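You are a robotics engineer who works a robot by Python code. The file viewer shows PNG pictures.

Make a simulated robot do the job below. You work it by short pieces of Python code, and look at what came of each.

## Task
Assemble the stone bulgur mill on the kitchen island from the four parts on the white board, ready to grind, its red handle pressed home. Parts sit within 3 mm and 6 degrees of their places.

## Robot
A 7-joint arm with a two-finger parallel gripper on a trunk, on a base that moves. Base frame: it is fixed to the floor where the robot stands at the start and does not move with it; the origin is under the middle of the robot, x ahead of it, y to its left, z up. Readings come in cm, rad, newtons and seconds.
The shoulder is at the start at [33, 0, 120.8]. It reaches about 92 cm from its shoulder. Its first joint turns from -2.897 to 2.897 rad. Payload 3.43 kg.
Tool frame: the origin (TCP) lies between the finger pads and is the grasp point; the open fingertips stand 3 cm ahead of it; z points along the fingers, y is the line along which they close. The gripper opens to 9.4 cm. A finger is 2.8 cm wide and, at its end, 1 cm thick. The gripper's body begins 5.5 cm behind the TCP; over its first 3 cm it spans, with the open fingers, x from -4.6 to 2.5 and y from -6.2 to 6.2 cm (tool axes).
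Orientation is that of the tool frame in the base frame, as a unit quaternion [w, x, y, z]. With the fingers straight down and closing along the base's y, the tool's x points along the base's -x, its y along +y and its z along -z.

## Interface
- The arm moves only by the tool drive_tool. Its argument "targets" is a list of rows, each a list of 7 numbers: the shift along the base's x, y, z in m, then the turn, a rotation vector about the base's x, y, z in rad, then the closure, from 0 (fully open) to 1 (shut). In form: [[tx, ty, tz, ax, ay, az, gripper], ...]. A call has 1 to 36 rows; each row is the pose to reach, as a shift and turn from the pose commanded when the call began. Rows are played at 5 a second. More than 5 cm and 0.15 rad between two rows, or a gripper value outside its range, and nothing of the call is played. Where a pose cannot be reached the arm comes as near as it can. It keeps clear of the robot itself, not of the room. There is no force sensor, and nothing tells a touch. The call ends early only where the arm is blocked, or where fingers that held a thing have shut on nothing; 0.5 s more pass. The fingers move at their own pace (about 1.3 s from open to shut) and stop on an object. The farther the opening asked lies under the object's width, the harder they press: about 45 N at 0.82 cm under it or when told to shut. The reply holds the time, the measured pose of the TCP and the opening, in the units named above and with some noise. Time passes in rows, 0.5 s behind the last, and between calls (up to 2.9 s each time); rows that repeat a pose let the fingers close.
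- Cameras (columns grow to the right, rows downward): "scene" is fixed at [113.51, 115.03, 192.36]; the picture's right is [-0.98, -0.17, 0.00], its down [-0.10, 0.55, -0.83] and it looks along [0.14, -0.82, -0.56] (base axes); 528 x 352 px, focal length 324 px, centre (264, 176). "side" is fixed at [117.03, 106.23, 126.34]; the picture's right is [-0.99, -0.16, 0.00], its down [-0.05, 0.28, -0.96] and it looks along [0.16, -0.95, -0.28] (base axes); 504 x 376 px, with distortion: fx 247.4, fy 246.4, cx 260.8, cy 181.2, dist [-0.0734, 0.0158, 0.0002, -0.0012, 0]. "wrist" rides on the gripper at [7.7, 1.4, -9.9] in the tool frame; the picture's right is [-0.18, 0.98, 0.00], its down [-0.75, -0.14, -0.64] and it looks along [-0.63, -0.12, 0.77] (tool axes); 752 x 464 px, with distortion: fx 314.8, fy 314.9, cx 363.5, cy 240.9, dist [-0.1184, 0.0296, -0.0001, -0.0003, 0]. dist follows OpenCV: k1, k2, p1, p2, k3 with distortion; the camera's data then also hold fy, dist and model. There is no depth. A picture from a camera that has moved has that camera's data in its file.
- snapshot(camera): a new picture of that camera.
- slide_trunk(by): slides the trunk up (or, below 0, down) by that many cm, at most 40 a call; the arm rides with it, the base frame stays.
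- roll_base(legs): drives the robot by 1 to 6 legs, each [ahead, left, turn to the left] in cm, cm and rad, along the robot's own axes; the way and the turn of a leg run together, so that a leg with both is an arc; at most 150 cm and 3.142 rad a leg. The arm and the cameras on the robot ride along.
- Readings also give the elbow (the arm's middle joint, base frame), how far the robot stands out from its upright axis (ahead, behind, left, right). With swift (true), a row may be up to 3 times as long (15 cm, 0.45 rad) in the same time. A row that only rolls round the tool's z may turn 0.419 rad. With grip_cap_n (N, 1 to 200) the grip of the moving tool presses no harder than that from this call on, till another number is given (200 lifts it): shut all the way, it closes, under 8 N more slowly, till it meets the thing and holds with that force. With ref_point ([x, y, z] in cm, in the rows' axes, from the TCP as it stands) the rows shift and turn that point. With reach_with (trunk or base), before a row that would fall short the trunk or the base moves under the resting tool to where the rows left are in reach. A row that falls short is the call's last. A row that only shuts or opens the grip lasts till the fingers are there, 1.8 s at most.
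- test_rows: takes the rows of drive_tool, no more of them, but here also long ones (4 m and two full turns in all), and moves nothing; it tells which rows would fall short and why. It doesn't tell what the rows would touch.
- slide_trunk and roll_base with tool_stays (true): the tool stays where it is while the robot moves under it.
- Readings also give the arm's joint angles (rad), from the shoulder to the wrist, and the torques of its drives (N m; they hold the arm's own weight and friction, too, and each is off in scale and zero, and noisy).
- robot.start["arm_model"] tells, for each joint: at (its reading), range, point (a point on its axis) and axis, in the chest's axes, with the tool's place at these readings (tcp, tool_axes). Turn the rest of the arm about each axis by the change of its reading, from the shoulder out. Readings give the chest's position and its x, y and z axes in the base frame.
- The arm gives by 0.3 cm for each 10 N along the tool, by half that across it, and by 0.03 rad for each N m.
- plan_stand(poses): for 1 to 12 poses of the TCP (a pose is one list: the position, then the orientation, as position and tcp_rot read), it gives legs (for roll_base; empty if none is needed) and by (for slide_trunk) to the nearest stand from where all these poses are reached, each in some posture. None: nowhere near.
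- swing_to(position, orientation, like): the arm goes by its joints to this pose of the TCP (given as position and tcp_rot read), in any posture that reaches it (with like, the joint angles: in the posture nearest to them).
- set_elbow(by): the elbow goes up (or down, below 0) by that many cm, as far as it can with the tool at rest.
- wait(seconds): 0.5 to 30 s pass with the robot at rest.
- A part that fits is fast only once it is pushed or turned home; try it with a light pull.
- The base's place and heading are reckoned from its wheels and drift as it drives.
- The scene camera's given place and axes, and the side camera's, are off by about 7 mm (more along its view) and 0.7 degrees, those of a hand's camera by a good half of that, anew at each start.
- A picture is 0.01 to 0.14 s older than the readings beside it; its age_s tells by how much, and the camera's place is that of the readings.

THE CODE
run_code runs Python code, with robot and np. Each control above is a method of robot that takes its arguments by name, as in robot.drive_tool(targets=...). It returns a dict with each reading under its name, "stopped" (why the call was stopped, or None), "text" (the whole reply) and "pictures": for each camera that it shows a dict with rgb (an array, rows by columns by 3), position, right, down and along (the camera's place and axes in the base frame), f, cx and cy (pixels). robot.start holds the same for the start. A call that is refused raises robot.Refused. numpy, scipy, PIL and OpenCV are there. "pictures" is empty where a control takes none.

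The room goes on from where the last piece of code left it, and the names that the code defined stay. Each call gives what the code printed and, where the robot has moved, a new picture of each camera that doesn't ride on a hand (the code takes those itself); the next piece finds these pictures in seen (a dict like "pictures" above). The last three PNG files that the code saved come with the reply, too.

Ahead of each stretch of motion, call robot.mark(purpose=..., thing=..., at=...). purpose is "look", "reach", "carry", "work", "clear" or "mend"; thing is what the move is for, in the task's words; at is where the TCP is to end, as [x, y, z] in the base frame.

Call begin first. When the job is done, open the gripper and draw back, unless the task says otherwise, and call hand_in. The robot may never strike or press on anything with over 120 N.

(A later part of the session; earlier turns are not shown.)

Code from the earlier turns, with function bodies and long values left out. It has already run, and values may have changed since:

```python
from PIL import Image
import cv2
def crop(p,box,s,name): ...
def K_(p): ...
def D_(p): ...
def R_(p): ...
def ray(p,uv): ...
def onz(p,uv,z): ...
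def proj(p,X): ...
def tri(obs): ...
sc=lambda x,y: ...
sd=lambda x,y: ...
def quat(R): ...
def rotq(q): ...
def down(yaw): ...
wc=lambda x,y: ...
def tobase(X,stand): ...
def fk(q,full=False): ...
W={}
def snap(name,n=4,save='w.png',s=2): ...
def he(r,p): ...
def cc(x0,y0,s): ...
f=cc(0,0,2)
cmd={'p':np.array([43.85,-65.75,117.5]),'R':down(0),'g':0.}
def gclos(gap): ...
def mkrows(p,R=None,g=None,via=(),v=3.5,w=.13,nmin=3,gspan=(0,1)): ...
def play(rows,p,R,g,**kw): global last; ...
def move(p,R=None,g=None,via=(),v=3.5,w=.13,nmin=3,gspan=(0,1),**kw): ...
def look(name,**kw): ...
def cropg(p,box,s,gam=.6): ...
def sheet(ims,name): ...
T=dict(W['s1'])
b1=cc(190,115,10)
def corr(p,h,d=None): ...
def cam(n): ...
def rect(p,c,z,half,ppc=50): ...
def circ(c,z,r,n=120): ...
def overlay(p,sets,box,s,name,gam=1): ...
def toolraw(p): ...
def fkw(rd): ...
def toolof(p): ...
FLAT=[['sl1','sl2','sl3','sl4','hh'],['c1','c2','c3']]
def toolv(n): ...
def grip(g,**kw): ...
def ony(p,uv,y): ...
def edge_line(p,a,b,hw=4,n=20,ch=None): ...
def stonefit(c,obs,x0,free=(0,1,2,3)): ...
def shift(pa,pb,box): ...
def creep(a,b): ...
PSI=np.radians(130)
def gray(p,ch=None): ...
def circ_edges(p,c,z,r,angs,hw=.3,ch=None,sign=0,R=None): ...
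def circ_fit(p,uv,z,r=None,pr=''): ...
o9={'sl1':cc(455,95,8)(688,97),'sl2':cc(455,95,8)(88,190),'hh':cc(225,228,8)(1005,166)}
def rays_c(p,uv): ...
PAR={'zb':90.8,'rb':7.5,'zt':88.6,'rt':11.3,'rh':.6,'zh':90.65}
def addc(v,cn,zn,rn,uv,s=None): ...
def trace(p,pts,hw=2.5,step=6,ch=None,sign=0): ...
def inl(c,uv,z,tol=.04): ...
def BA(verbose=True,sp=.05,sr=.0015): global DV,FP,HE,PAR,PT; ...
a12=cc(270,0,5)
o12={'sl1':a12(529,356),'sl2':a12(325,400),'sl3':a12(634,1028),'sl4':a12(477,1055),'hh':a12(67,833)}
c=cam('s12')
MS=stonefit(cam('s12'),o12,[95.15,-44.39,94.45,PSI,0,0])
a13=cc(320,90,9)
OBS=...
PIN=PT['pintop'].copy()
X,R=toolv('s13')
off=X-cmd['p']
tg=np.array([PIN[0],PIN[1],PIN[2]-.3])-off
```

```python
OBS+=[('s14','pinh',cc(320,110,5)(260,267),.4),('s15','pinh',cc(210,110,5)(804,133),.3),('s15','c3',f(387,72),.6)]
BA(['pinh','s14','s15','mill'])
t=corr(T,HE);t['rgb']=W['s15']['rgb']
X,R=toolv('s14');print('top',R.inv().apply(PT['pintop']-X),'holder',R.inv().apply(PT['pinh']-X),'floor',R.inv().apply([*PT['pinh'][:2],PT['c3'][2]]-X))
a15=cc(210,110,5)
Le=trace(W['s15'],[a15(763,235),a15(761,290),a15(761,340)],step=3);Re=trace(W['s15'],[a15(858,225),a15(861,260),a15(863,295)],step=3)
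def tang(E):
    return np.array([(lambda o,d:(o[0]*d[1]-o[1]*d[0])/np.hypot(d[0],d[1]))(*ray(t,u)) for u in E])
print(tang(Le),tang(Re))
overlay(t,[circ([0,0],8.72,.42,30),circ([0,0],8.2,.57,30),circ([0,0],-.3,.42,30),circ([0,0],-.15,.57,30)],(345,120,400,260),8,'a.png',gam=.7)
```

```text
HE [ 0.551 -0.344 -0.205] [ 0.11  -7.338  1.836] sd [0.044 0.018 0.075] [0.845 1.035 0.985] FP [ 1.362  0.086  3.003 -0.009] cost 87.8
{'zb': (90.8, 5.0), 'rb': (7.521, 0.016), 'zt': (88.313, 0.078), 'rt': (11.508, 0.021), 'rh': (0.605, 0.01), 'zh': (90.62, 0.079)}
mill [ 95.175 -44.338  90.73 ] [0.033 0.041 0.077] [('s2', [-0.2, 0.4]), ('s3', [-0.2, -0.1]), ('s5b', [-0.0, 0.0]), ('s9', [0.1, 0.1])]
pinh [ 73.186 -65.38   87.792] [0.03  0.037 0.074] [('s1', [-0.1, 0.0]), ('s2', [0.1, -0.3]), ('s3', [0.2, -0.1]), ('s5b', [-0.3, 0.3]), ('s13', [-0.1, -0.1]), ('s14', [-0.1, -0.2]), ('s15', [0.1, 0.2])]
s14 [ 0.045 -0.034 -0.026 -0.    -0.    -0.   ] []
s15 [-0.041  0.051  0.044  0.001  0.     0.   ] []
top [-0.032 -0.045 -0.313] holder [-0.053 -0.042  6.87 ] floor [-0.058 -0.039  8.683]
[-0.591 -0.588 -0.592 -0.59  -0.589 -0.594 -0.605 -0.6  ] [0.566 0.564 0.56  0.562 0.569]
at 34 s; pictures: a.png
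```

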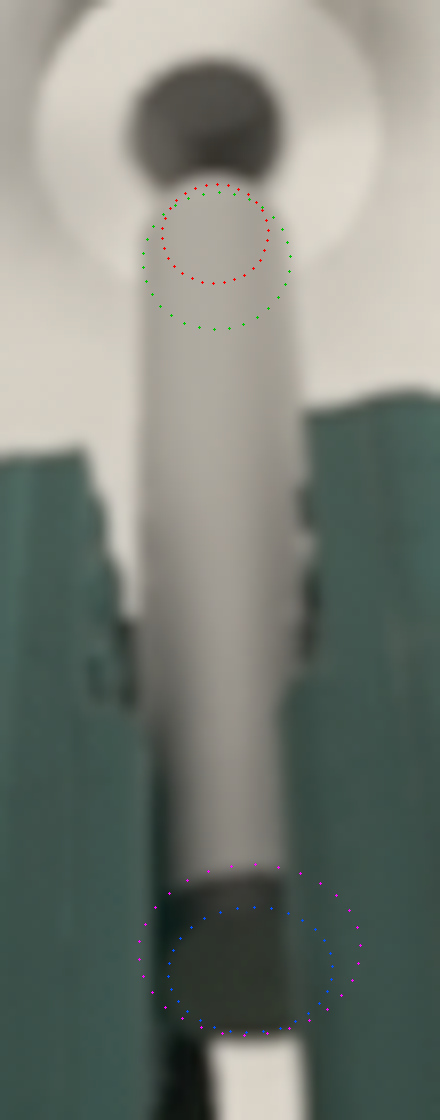

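```python
Mc=PT['mill'].copy();xy=Mc[:2]+[-.006,-.15]
move([*xy,100.6],via=[[75.5,-63.3,103.5],[87,-52.3,106.3],[xy[0]-.25,xy[1]-.25,105.2],[*xy,103]],v=3.2)
p=look('s16',n=10,save=None)
c=cam('s16');X,R=toolv('s16')
tw=lambda L:R.apply(L)+X
overlay(c,[circ(Mc,Mc[2],.77,40),circ(Mc,PAR['zh'],PAR['rh'],40),tw(circ([-.05,-.015],8.7,.42,30)),tw(circ([-.05,-.015],8.2,.577,30))],(345,115,400,180),12,'a.png',gam=.5)
sheet([Image.open('a.png'),cropg(c,(345,115,400,180),12,.5)],'a.png')
crop(c,(200,0,560,320),3,'w.png')
print(tw([-.05,-.015,8.7])-Mc)
```

```text
cmd [ 95.169 -44.488 100.6  ] read [95.37, -44.51, 100.62] rot err [ 0.    -0.004 -0.003] gap 1.06 stopped None
 q [1.035, 1.614, -1.628, 1.255, -1.513, 1.527, 1.091] tau [-1.44, 23.61, 8.34, -0.87, 0.94, -0.06, 0.05] chest [41.51, -24.05, 120.61] t 38.0
 cam-tool [ 95.249 -44.443 100.497] minus cmd [ 0.079  0.045 -0.103] [-0.    -0.002 -0.004]
[ 0.074 -0.058  1.067]
at 38 s; pictures: scene, side, a.png, w.png
```

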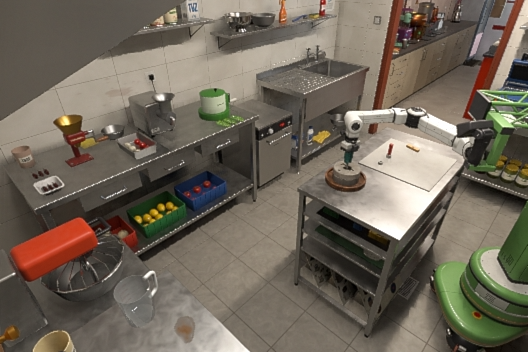

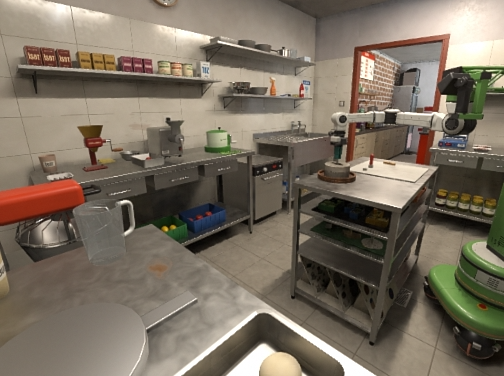

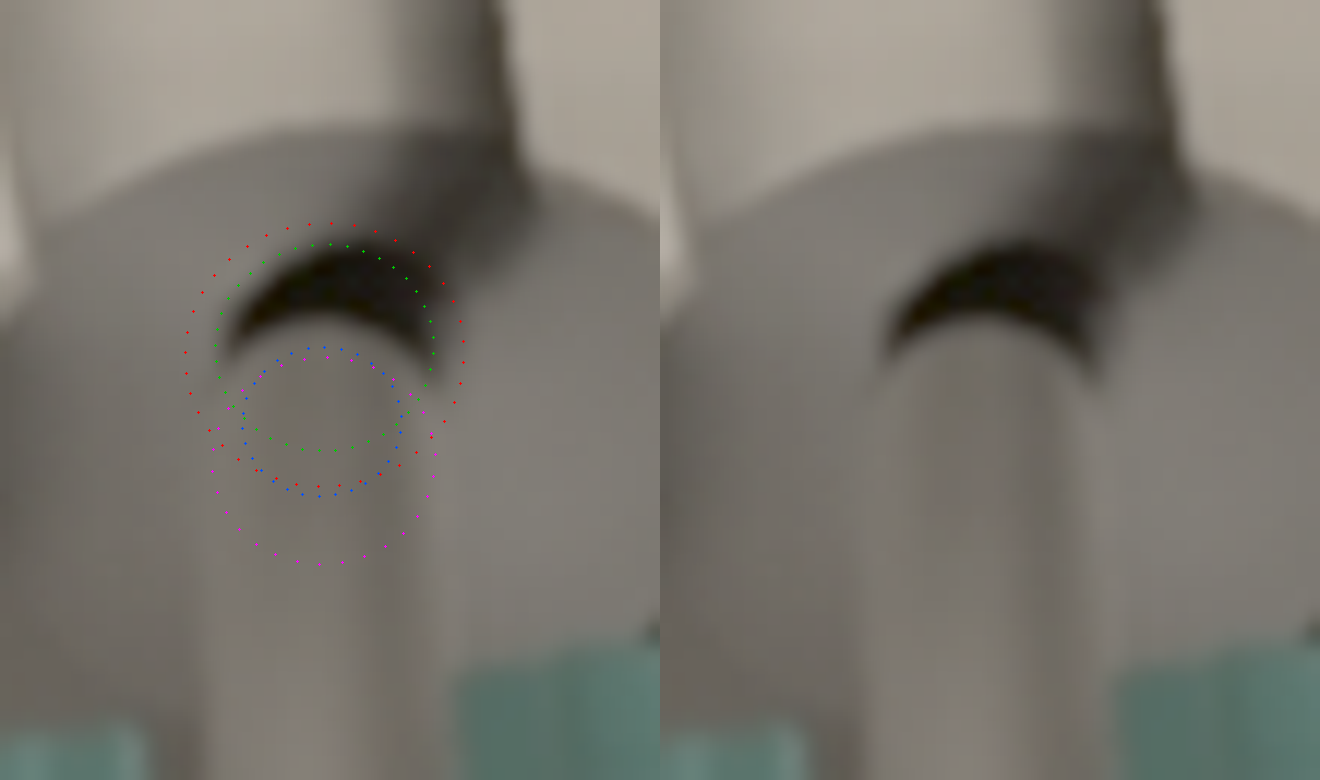

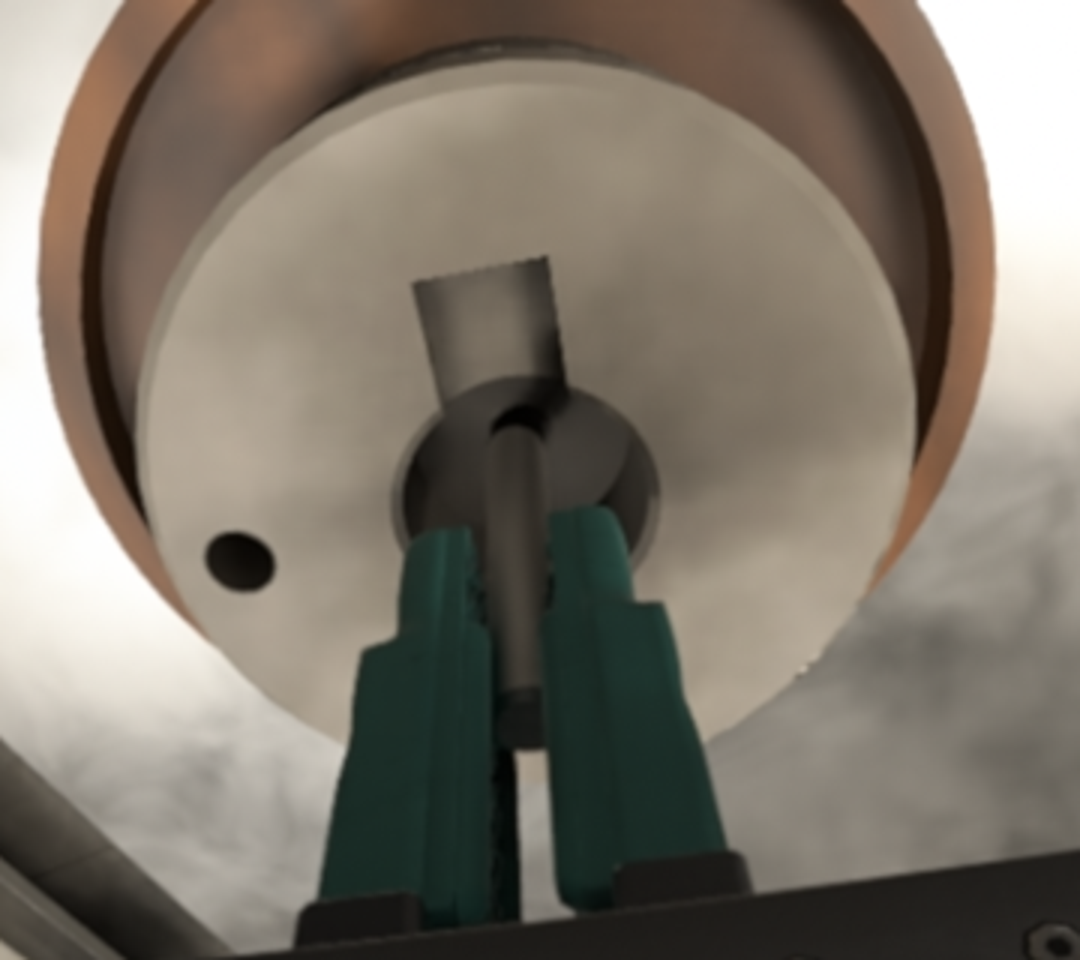

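```python
def corner(p,c,a,b,hw=2.5):
    # intersection of two edges that run from corner c towards a and b (pixels)
    Ls=[]
    for e in (a,b):
        e=np.array(e);c=np.array(c);d=(e-c)/np.linalg.norm(e-c);E=trace(p,[c+3*d,(c+e)/2,e-2*d],hw=hw,step=1.5)
        vx,vy,x0,y0=cv2.fitLine(E.astype(np.float32),cv2.DIST_HUBER,0,.01,.01).ravel();Ls.append(np.cross([x0,y0,1],[x0+vx,y0+vy,1]))
    x=np.cross(*Ls);return x[:2]/x[2]
a16=cc(200,0,3)
u1=corner(W['s16'],a16(549,254),a16(412,283),a16(565,370));u2=corner(W['s16'],a16(412,283),a16(549,254),a16(438,390));print(u1,a16(549,254),u2,a16(412,283))
hh=circ_fit(c,circ_edges(c,onz(c,a16(240,562),94.4),94.4,.68,np.r_[0:360:15],hw=.2,sign=1),94.4)
OBS+=[('s16','msl1',tuple(u1),.35),('s16','msl2',tuple(u2),.35),('s16','mhh',tuple(proj(c,hh[:3])[0]),.25)]
addc('s16','mill','zt','rt',circ_edges(c,PT['mill'],PAR['zt'],PAR['rt'],np.r_[0:80:4,190:270:4],hw=.3,sign=1,ch=[0,0,1]))
BA(['mill','msl1','msl2','mhh','s16'])
X,R=toolv('s16');Mc=PT['mill'].copy();err=R.apply([-.01,-.015,8.7])+X-Mc;print(err,(R*cmd['R'].inv()).as_rotvec())
t=corr(T,HE);t['rgb']=W['s16']['rgb']
E=circ_edges(t,[0,0],8.55,.577,np.r_[-60:61:10],hw=.2,sign=-1);circ_fit(t,E,8.55,.577)
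```

```text
[382.221  84.762] (382.66666666666663, 84.33333333333333) [336.432  93.508] (337.0, 94.0)
 circle [ 99.48  -40.703] z 94.4 r 0.69 n 24 med 0.0033
HE [ 0.548 -0.346 -0.207] [ 0.057 -7.109  1.701] sd [0.044 0.018 0.075] [0.807 1.015 0.969] FP [ 1.362  0.087  3.004 -0.01 ] cost 101.4
{'zb': (90.8, 5.0), 'rb': (7.512, 0.015), 'zt': (88.308, 0.077), 'rt': (11.493, 0.02), 'rh': (0.605, 0.01), 'zh': (90.614, 0.078)}
mhh [ 99.547 -40.615  94.308] [0.036 0.054 0.086] [('s12', [-0.0, -0.2]), ('s11', [0.0, 0.2]), ('s16', [-0.0, -0.0])]
mill [ 95.162 -44.338  90.725] [0.031 0.039 0.077] [('s2', [-0.2, 0.4]), ('s3', [-0.2, -0.0]), ('s5b', [-0.0, 0.0]), ('s9', [0.0, 0.1])]
msl1 [ 97.131 -48.597  94.319] [0.034 0.041 0.084] [('s12', [-0.0, 0.2]), ('s11', [-0.1, -0.0]), ('s16', [0.2, -0.3])]
msl2 [ 98.911 -47.094  94.305] [0.034 0.043 0.086] [('s12', [-0.2, -0.1]), ('s11', [0.2, -0.1]), ('s16', [-0.2, 0.3])]
s16 [ 0.063 -0.035  0.1   -0.001 -0.001  0.   ] [('mill', 'rt', 35, 0.12, 0.18)]
[ 0.185 -0.131  1.172] [-0.001 -0.004 -0.003]
 circle [-0.007  0.004] z 8.55 r 0.577 n 13 med 0.0088
at 38 s; pictures: none, as the robot has not moved
```

```python
move(cmd['p']+[-.155,.10,-1.75],via=[cmd['p']+[-.155,.10,-.6]],v=.5)
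p=look('s17',n=6,save=None)
sheet([cropg(W[n],(335,110,410,270),6,.5) for n in ('s16','s17')],'a.png')
```

```text
cmd [ 95.014 -44.388  98.85 ] read [95.09, -44.27, 98.87] rot err [-0.001 -0.006 -0.003] gap 1.06 stopped None
 q [1.04, 1.592, -1.644, 1.272, -1.534, 1.499, 1.103] tau [-0.21, 22.8, 7.9, -0.29, 1.28, 0.2, -0.11] chest [41.5, -24.06, 120.61] t 39.3
 cam-tool [ 95.006 -44.3    98.749] minus cmd [-0.008  0.088 -0.101] [-0.003 -0.008 -0.003]
at 39 s; pictures: scene, side, a.png
```

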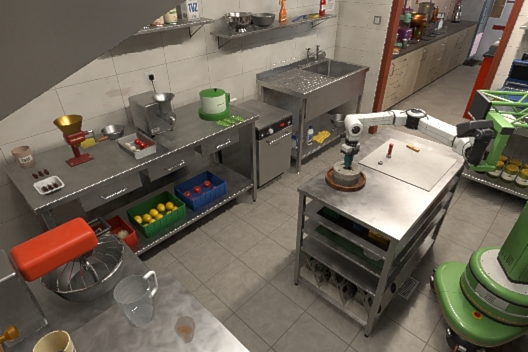

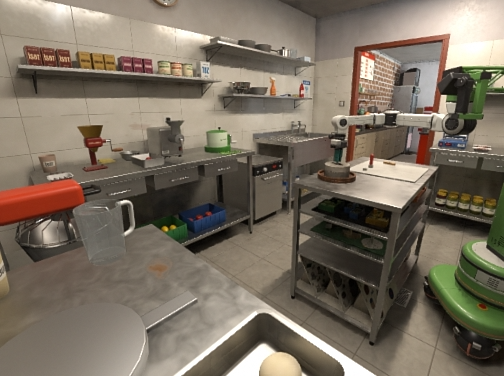

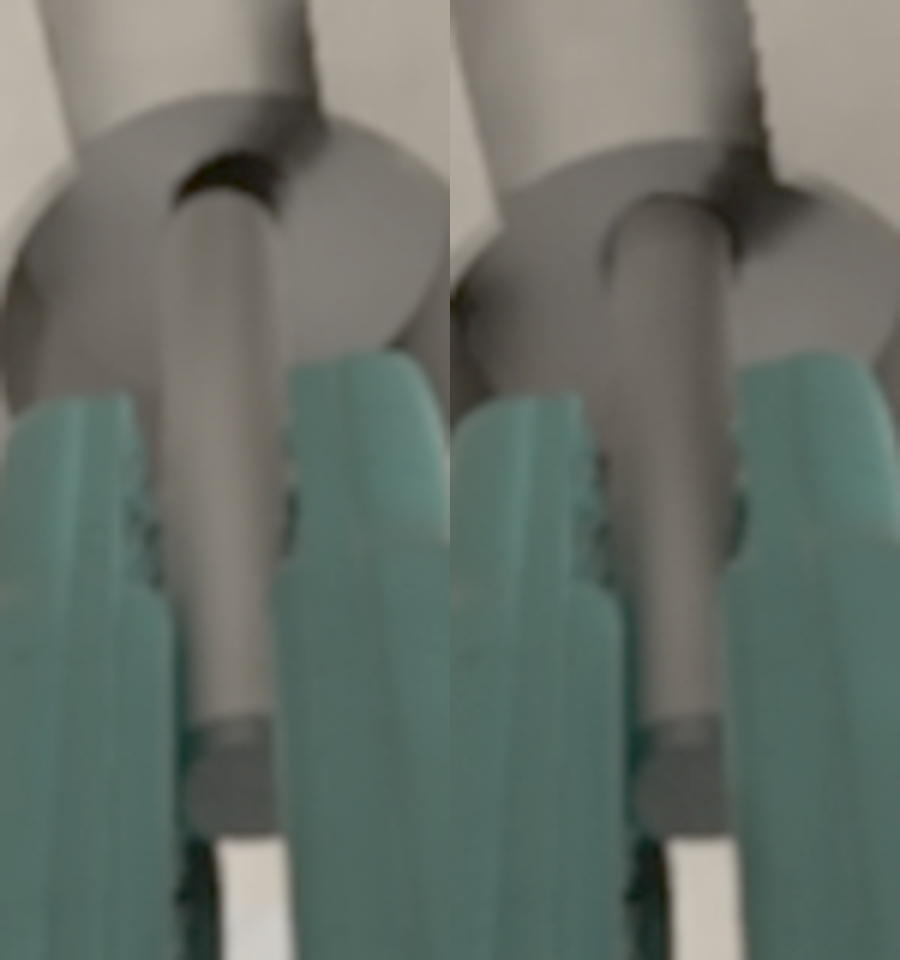

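```python
move(cmd['p']+[0,0,-2.1],v=.7)
p=look('s18',n=6)
sheet([cropg(W[n],(305,110,440,270),5,.5) for n in ('s17','s18')],'a.png')
```

```text
cmd [ 95.014 -44.388  96.75 ] read [95.06, -44.32, 96.79] rot err [-0.001 -0.006 -0.003] gap 1.06 stopped None
 q [1.038, 1.564, -1.665, 1.265, -1.553, 1.473, 1.1] tau [0.22, 22.59, 8.53, 1.04, 1.18, 0.32, -0.02] chest [41.51, -24.06, 120.61] t 40.7
 cam-tool [ 95.029 -44.339  96.714] minus cmd [ 0.014  0.05  -0.036] [-0.002 -0.006 -0.004]
at 41 s; pictures: scene, side, w.png, a.png
```

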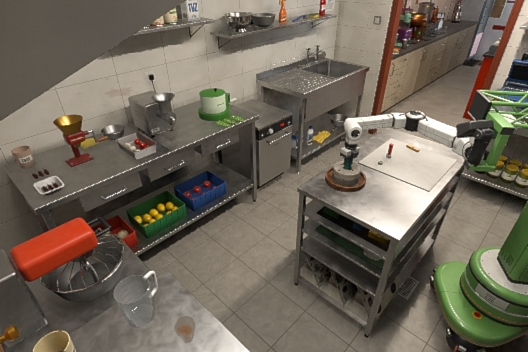

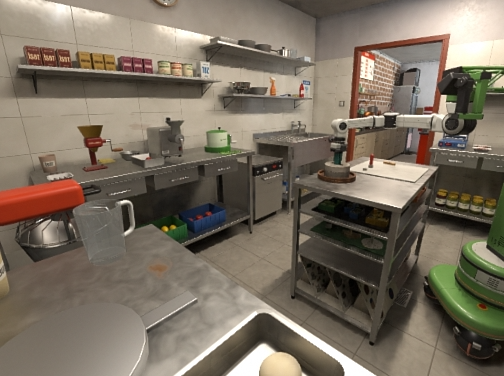

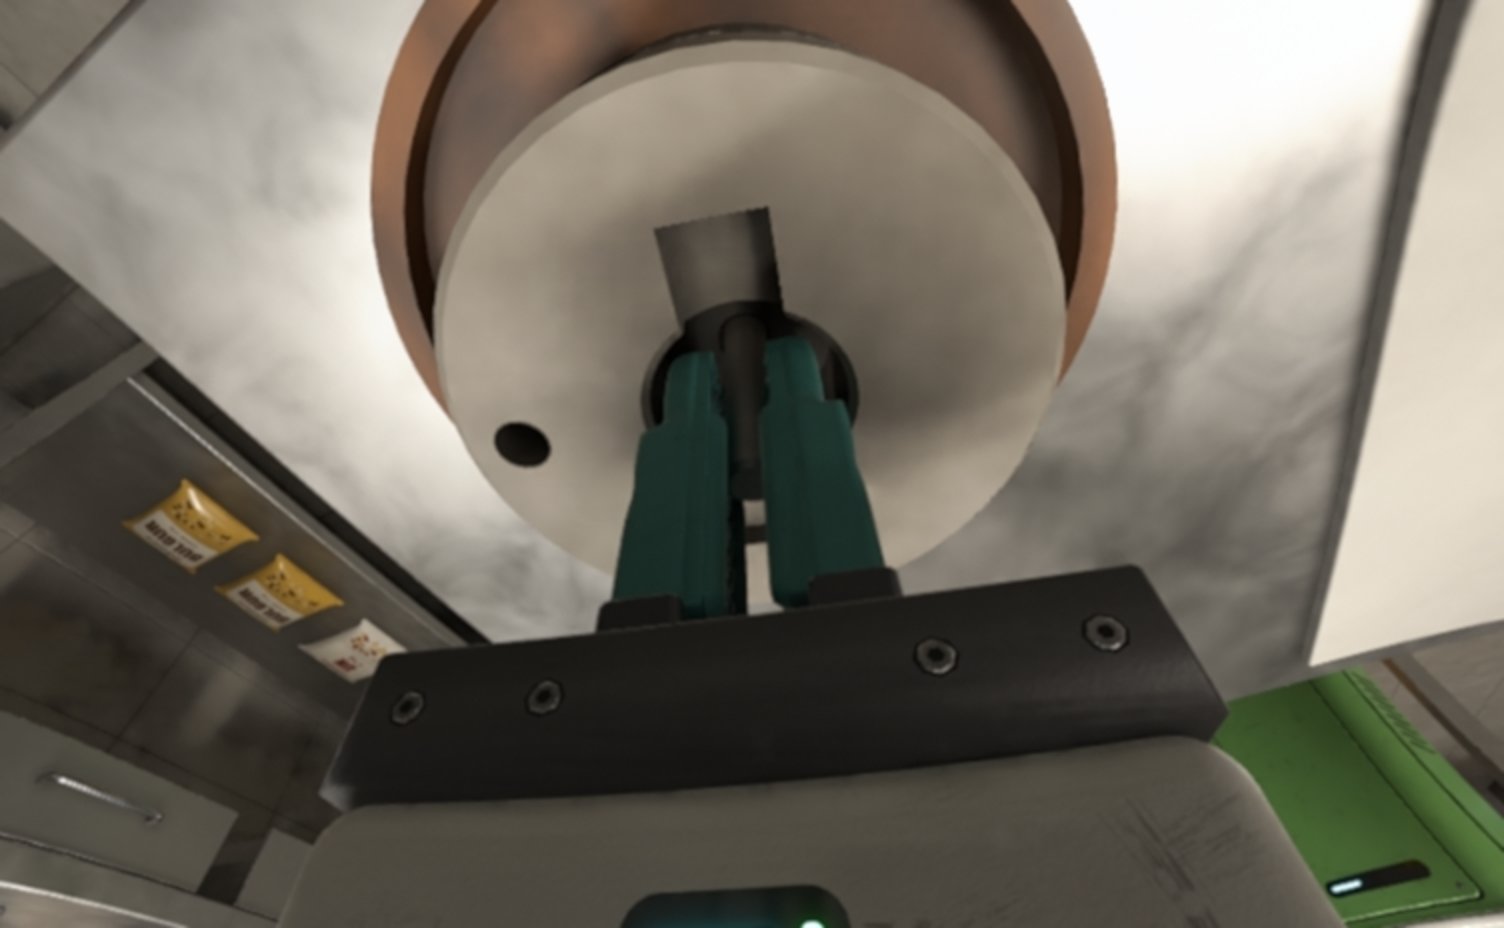

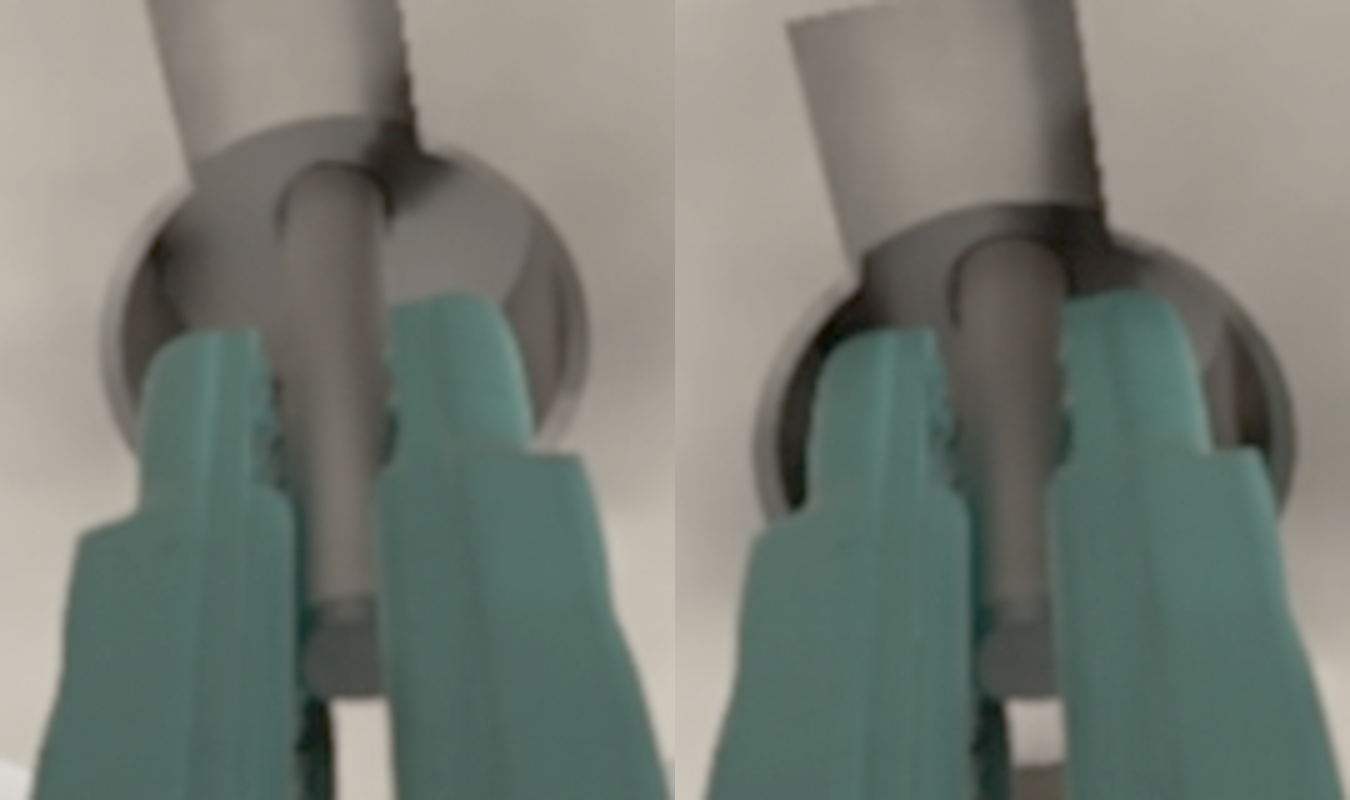

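```python
move(cmd['p']+[.02,0,-.6],v=.3)
p=look('s19',n=6,save=None)
sheet([cropg(W[n],(305,110,440,270),5,.5) for n in ('s18','s19')],'a.png')
```

```text
cmd [ 95.034 -44.388  96.15 ] read [95.03, -44.47, 96.32] rot err [-0.002 -0.008 -0.003] gap 1.06 stopped None
 q [1.038, 1.557, -1.667, 1.265, -1.557, 1.466, 1.1] tau [-0.72, 19.36, 5.32, -0.44, 0.7, 0.47, -0.07] chest [41.49, -24.05, 120.63] t 41.5
 cam-tool [ 95.002 -44.348  96.264] minus cmd [-0.032  0.04   0.114] [-0.    -0.009 -0.003]
at 42 s; pictures: scene, side, a.png
```

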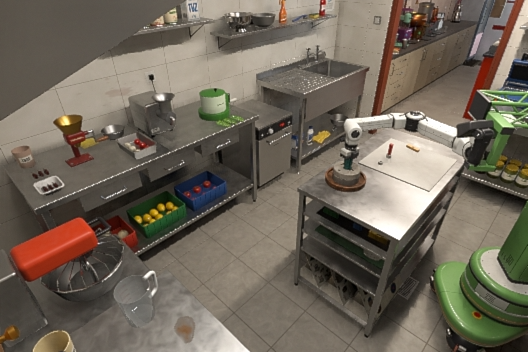

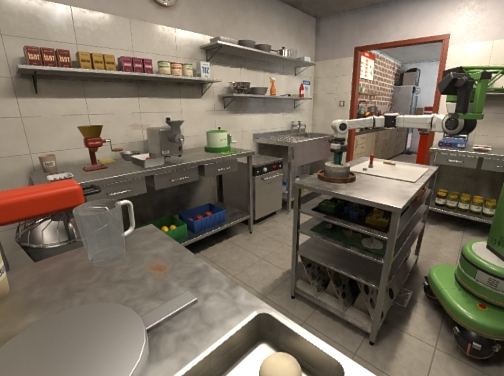

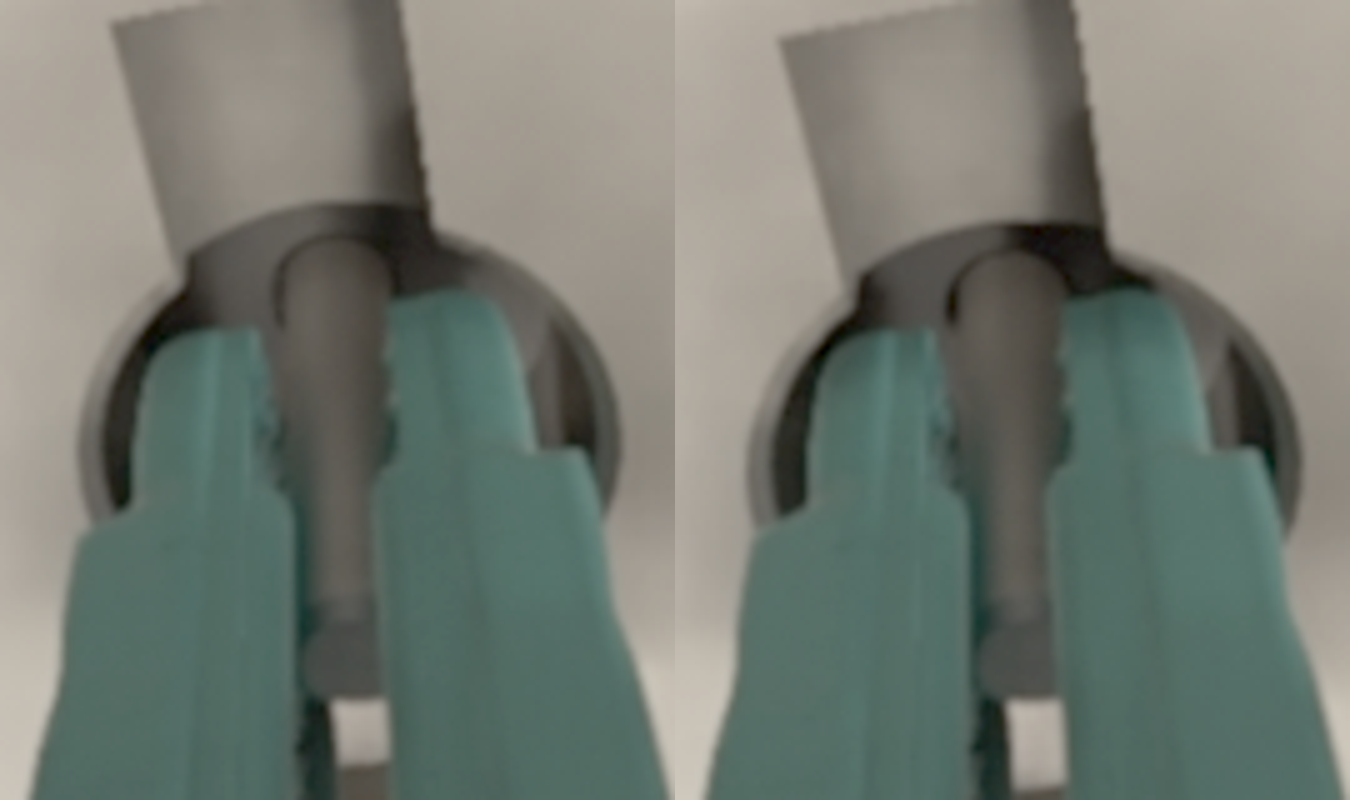

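```python
robot.mark(purpose='work',thing='steel pin (spindle)',at=[95.05,-44.35,96.3])
move(cmd['p']+[0,0,-.5],v=.3)
p=look('s20',n=6,save=None)
sheet([cropg(W[n],(305,110,440,270),5,.5) for n in ('s19','s20')],'a.png')
print([shift(W['s19'],W['s20'],bx) for bx in [(320,100,395,140),(235,205,285,250),(366,222,381,252)]])
```

```text
cmd [ 95.034 -44.388  95.65 ] read [95.08, -44.28, 96.27] rot err [-0.001 -0.006 -0.004] gap 1.06 stopped None
 q [1.033, 1.557, -1.669, 1.255, -1.555, 1.471, 1.096] tau [-1.49, 16.24, 2.76, -0.15, -0.08, -0.57, 0.01] chest [41.56, -24.06, 120.93] t 42.3
 cam-tool [ 95.11  -44.361  96.423] minus cmd [0.075 0.027 0.773] [-0.001 -0.003 -0.004]
[(array([0.861, 0.51 ], dtype=float32), 0.996), (array([0.688, 0.59 ], dtype=float32), 0.999), (array([0.025, 0.005], dtype=float32), 0.999)]
at 42 s; pictures: scene, side, a.png
```

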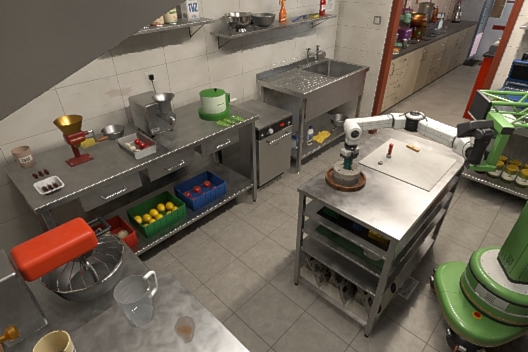

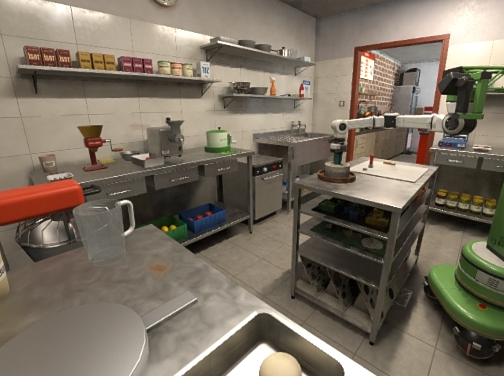

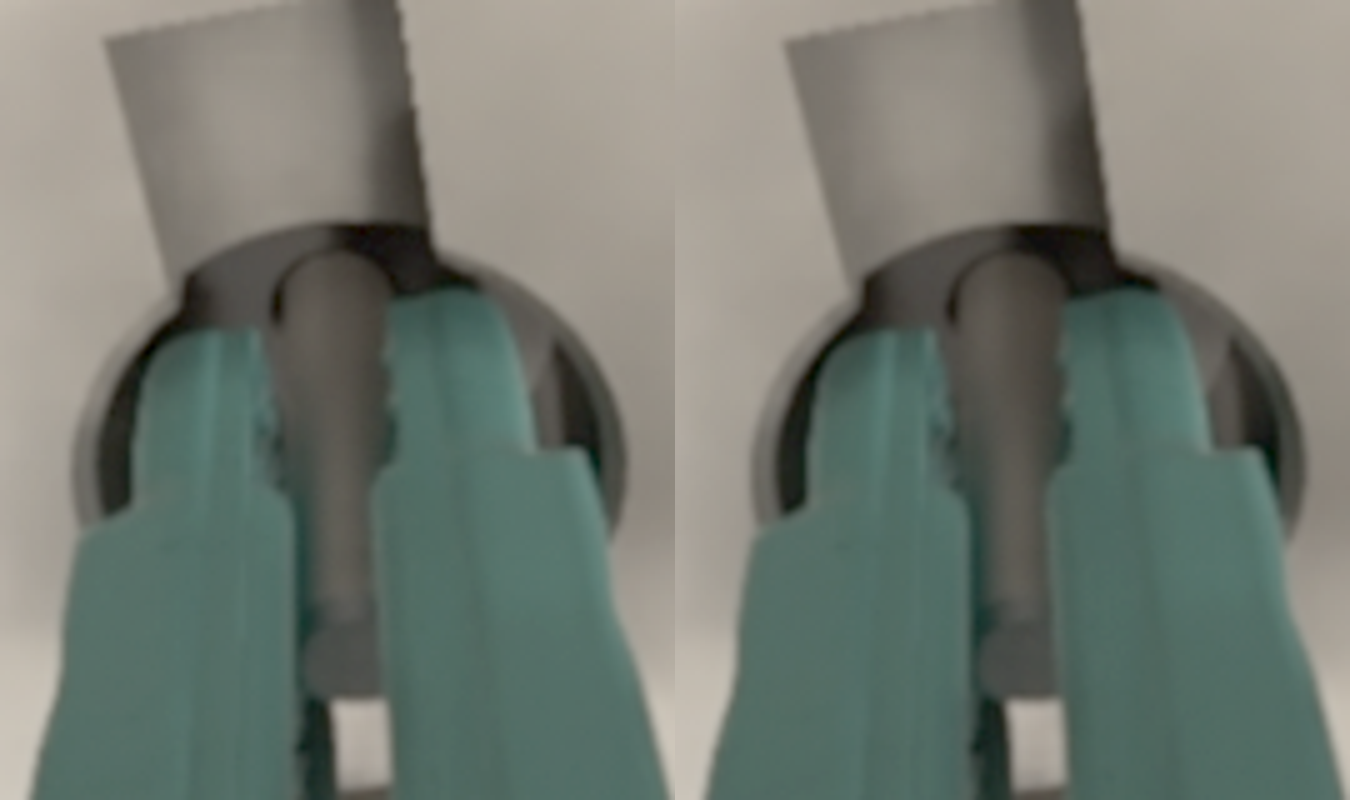

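```python
robot.mark(purpose='clear',thing='steel pin (spindle)',at=[94,-45.4,103])
g=gclos(1.62)
play([[0,0,.0035,0,0,0,1.],[0,0,.0065,0,0,0,1.],[0,0,.0065,0,0,0,g]],cmd['p']+[0,0,.65],cmd['R'],g)
p=look('s21',n=4,save=None)
assert last['finger_gap']>1.35
move([94.2,-45.2,103],via=[cmd['p']+[0,0,4]],g=gclos(4.0),gspan=(.5,1),v=2)
p=look('s22',n=8)
sheet([cropg(W[n],(305,110,440,270),5,.5) for n in ('s20','s21')],'a.png')
crop(W['s22'],(240,40,460,220),6,'b.png')
```

```text
cmd [ 95.034 -44.388  96.3  ] read [95.17, -44.28, 96.25] rot err [-0.003  0.004 -0.003] gap 1.56 stopped None
 q [1.031, 1.557, -1.672, 1.255, -1.553, 1.473, 1.094] tau [-0.82, 23.07, 7.69, -0.55, 0.96, -0.04, -0.09] chest [41.63, -24.1, 120.76] t 43.4
 cam-tool [ 95.13  -44.307  96.207] minus cmd [ 0.095  0.082 -0.093] [-0.001  0.003 -0.002]
cmd [ 94.2 -45.2 103. ] read [94.23, -45.06, 102.99] rot err [-0.004 -0.     0.004] gap 3.96 stopped None
 q [1.065, 1.653, -1.613, 1.285, -1.484, 1.555, 1.082] tau [-1.21, 23.69, 7.78, -0.94, 1.06, 0.05, -0.05] chest [41.63, -24.09, 120.76] t 44.9
 cam-tool [ 94.289 -45.127 102.967] minus cmd [ 0.089  0.073 -0.033] [-0.004  0.001  0.005]
at 45 s; pictures: scene, side, w.png, a.png, b.png
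```

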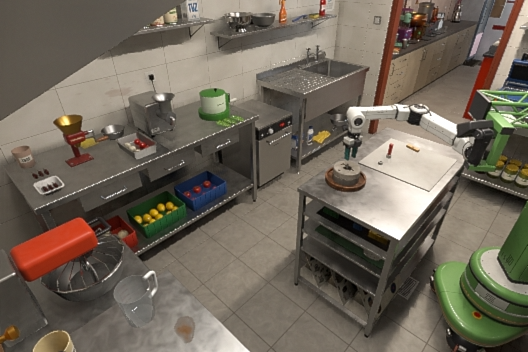

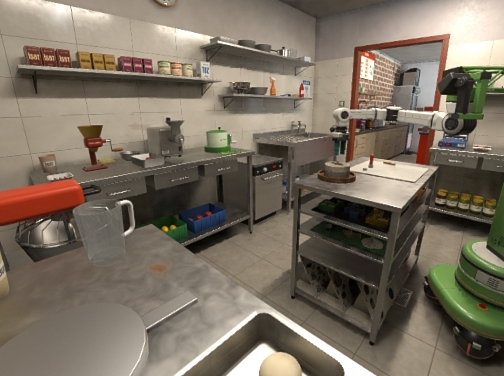

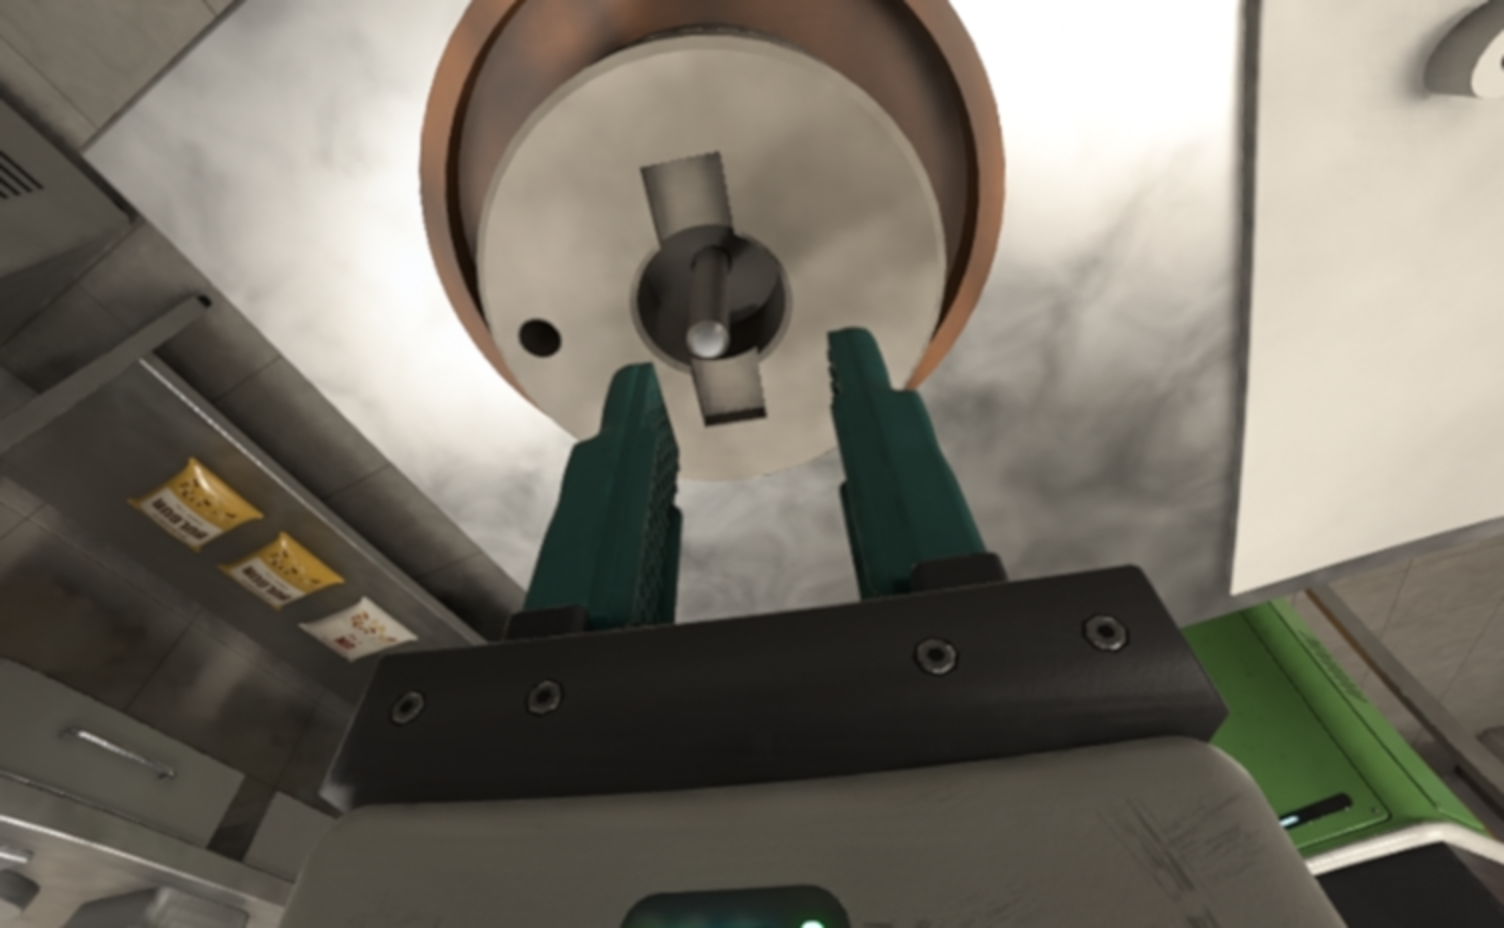

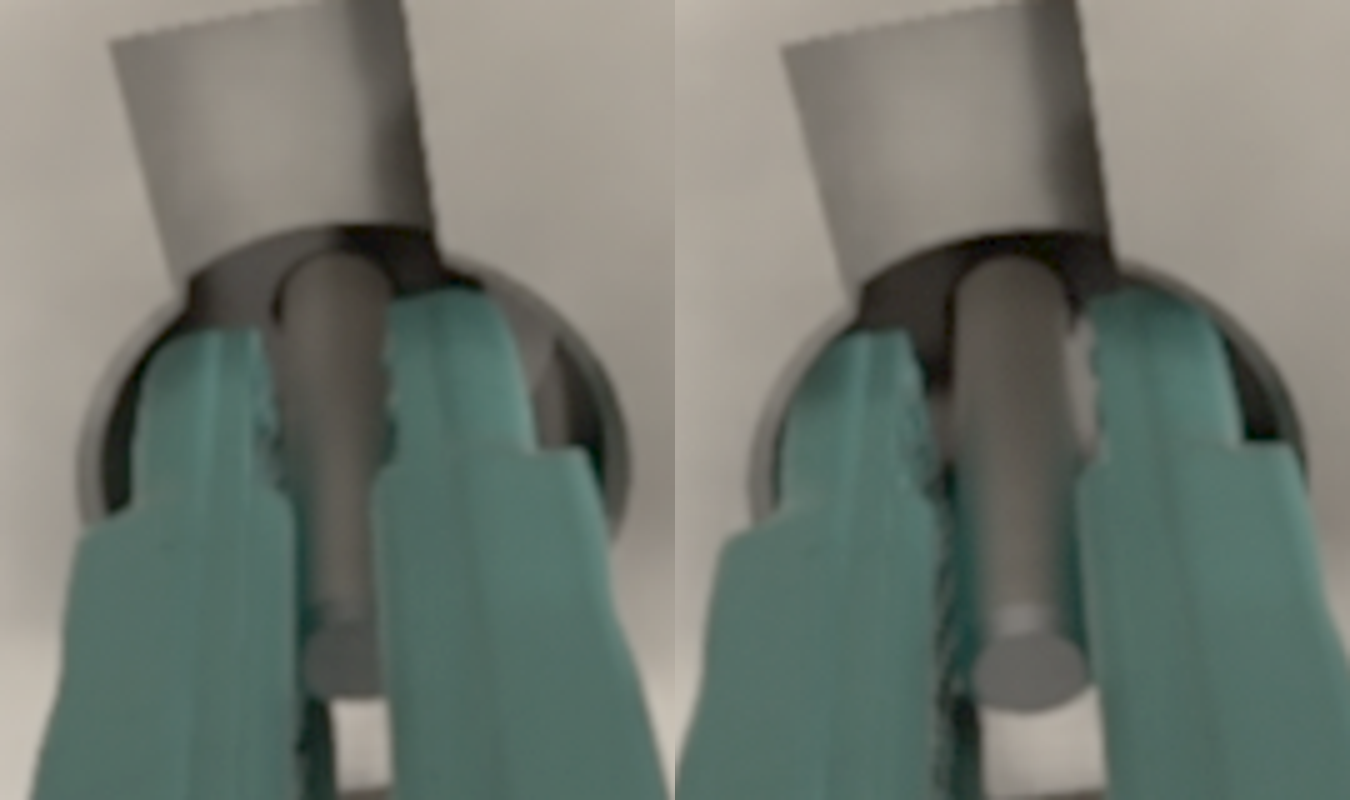

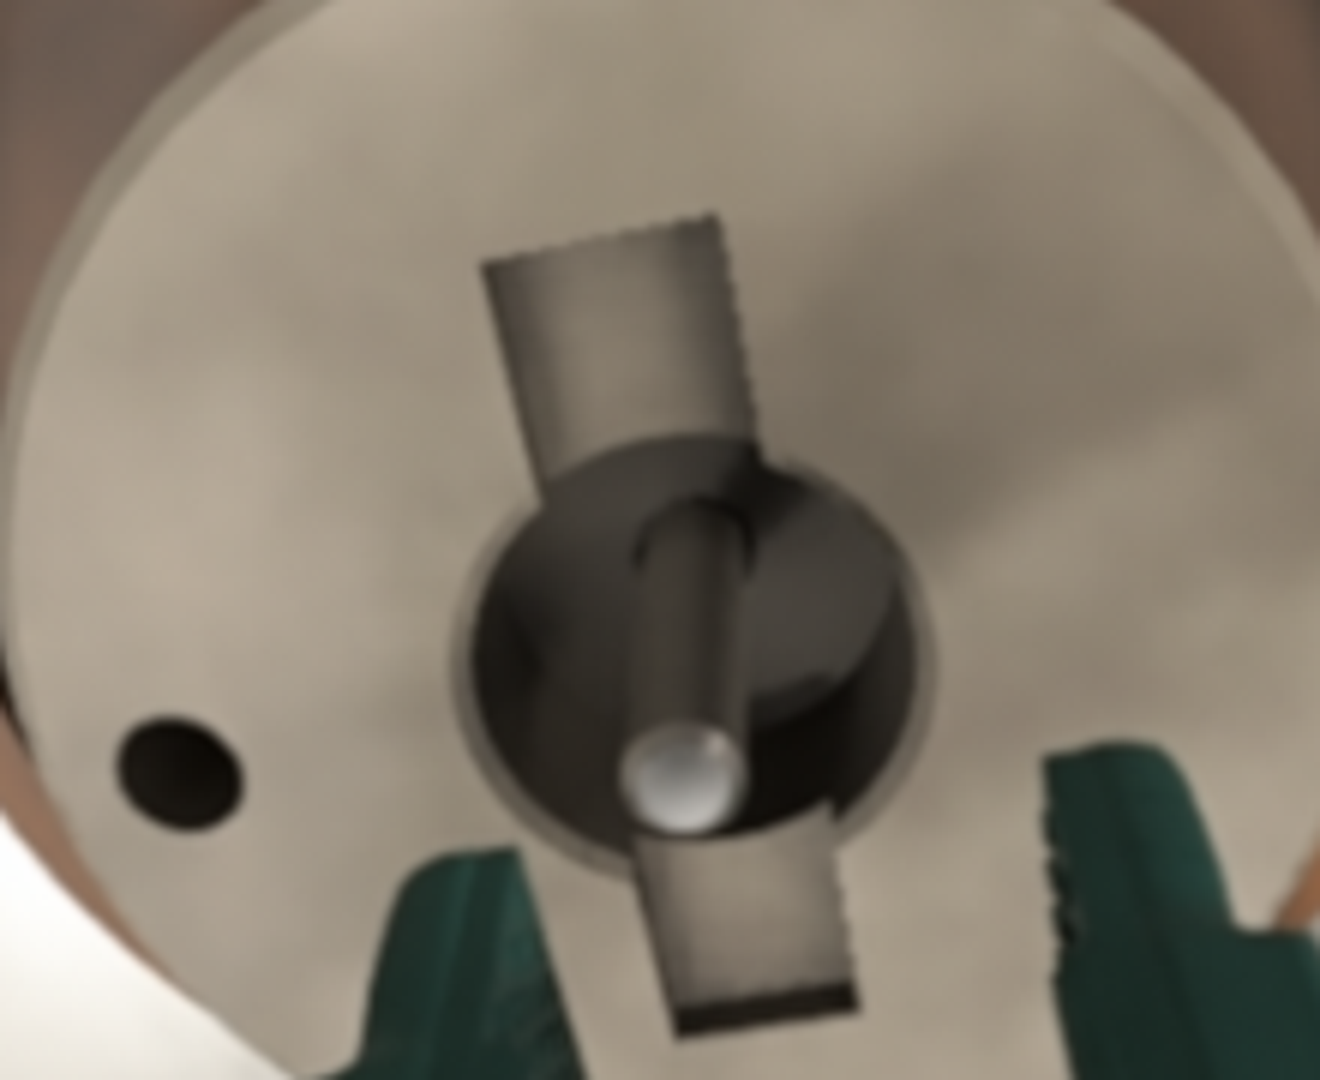

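```python
a22=cc(240,40,6)
o22={'sl1':a22(717,211),'sl2':a22(479,262),'sl3':a22(861,1013),'sl4':a22(676,1042),'hh':a22(181,775)}
OBS+=[('s22','m'+k,u,.35) for k,u in o22.items()]+[('s22','c1',f(1231,594),.6),('s22','tc',f(81,151),.6)]
addc('s22','mill','zt','rt',circ_edges(cam('s22'),PT['mill'],PAR['zt'],PAR['rt'],np.r_[5:85:4,185:260:4],hw=.3,sign=1,ch=[0,0,1]))
BA(['mill','msl1','msl2','msl3','msl4','mhh','s22','barhole'])
MS=stonefit(cam('s22'),o22,[95.15,-44.39,94.45,PSI,0,0]);print(MS[:3]-PT['mill'])
print('pin top',onz(cam('s22'),a22(683,787),96.58)-PT['mill'])
B=np.array([onz(cam('s1'),b1(*p),PT['barhole'][2]) for p in [(372,135),(525,228),(258,692),(125,608)]]);d=B[0]+B[1]-B[2]-B[3];psib=np.arctan2(d[1],d[0]);print(B.mean(0),np.degrees(psib))
BH=PT['barhole'].copy()
robot.mark(purpose='reach',thing='wooden cross bar',at=[BH[0],BH[1],89.5])
move([BH[0],BH[1],93.5],down(psib),g=gclos(4.0),via=[[70,-68.5,103.3],[58,-80,102]],v=4.3)
p=look('s23',n=6)
crop(W['s23'],(300,60,440,260),6,'a.png')
```

```text
HE [ 0.551 -0.344 -0.211] [ 0.105 -7.18   1.818] sd [0.044 0.017 0.075] [0.78  0.983 0.956] FP [ 1.363  0.088  3.004 -0.011] cost 114.2
{'zb': (90.8, 5.0), 'rb': (7.507, 0.015), 'zt': (88.316, 0.077), 'rt': (11.485, 0.019), 'rh': (0.606, 0.01), 'zh': (90.617, 0.078)}
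barhole [ 49.957 -87.768  87.642] [0.09  0.139 0.194] [('s0', [0.0, 0.0]), ('s1', [-0.0, -0.0])]
mhh [ 99.537 -40.638  94.319] [0.034 0.051 0.084] [('s12', [0.0, -0.2]), ('s11', [0.1, 0.2]), ('s16', [0.0, -0.0]), ('s22', [-0.2, -0.0])]
mill [ 95.155 -44.35   90.732] [0.031 0.038 0.077] [('s2', [-0.2, 0.4]), ('s3', [-0.2, -0.0]), ('s5b', [-0.0, 0.0]), ('s9', [0.0, 0.1])]
msl1 [ 97.133 -48.609  94.336] [0.032 0.04  0.083] [('s12', [-0.2, 0.2]), ('s11', [-0.2, -0.0]), ('s16', [0.0, -0.3]), ('s22', [0.4, 0.1])]
msl2 [ 98.9   -47.109  94.312] [0.032 0.042 0.084] [('s12', [-0.1, -0.1]), ('s11', [0.3, -0.1]), ('s16', [-0.1, 0.4]), ('s22', [-0.3, -0.0])]
msl3 [ 91.31  -41.63   94.342] [0.04  0.048 0.085] [('s12', [-0.2, 0.0]), ('s13', [1.3, -0.6]), ('s22', [-0.0, -0.2])]
msl4 [ 93.023 -40.126  94.314] [0.039 0.051 0.085] [('s12', [0.2, -0.1]), ('s13', [-0.7, 0.6]), ('s22', [-0.1, 0.1])]
s22 [ 0.045  0.039  0.06   0.    -0.     0.001] [('mill', 'rt', 38, 0.03, 0.28)]
stone [ 95.101 -44.395  94.38 ] [130.045   0.      0.   ] res [ 0.405  0.204 -0.387 -0.025 -0.039 -0.111  0.172 -0.151 -0.156  0.029]
[-0.053 -0.046  3.648]
pin top [-0.054  0.087  5.848]
[ 49.972 -87.75   87.642] 129.84585494801192
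cmd [ 49.957 -87.768  93.5  ] read [50.02, -87.66, 93.4] rot err [-0.003 -0.001 -0.   ] gap 3.96 stopped None
 q [1.925, 1.496, -1.662, 0.841, -1.566, 1.449, -0.208] tau [-0.55, 26.17, 6.1, -0.05, 0.89, -0.19, -0.09] chest [41.56, -24.1, 120.87] t 49.5
 cam-tool [ 49.924 -87.697  93.463] minus cmd [-0.033  0.071 -0.037] [-0.003 -0.002 -0.001]
at 49 s; pictures: scene, side, w.png, a.png
```

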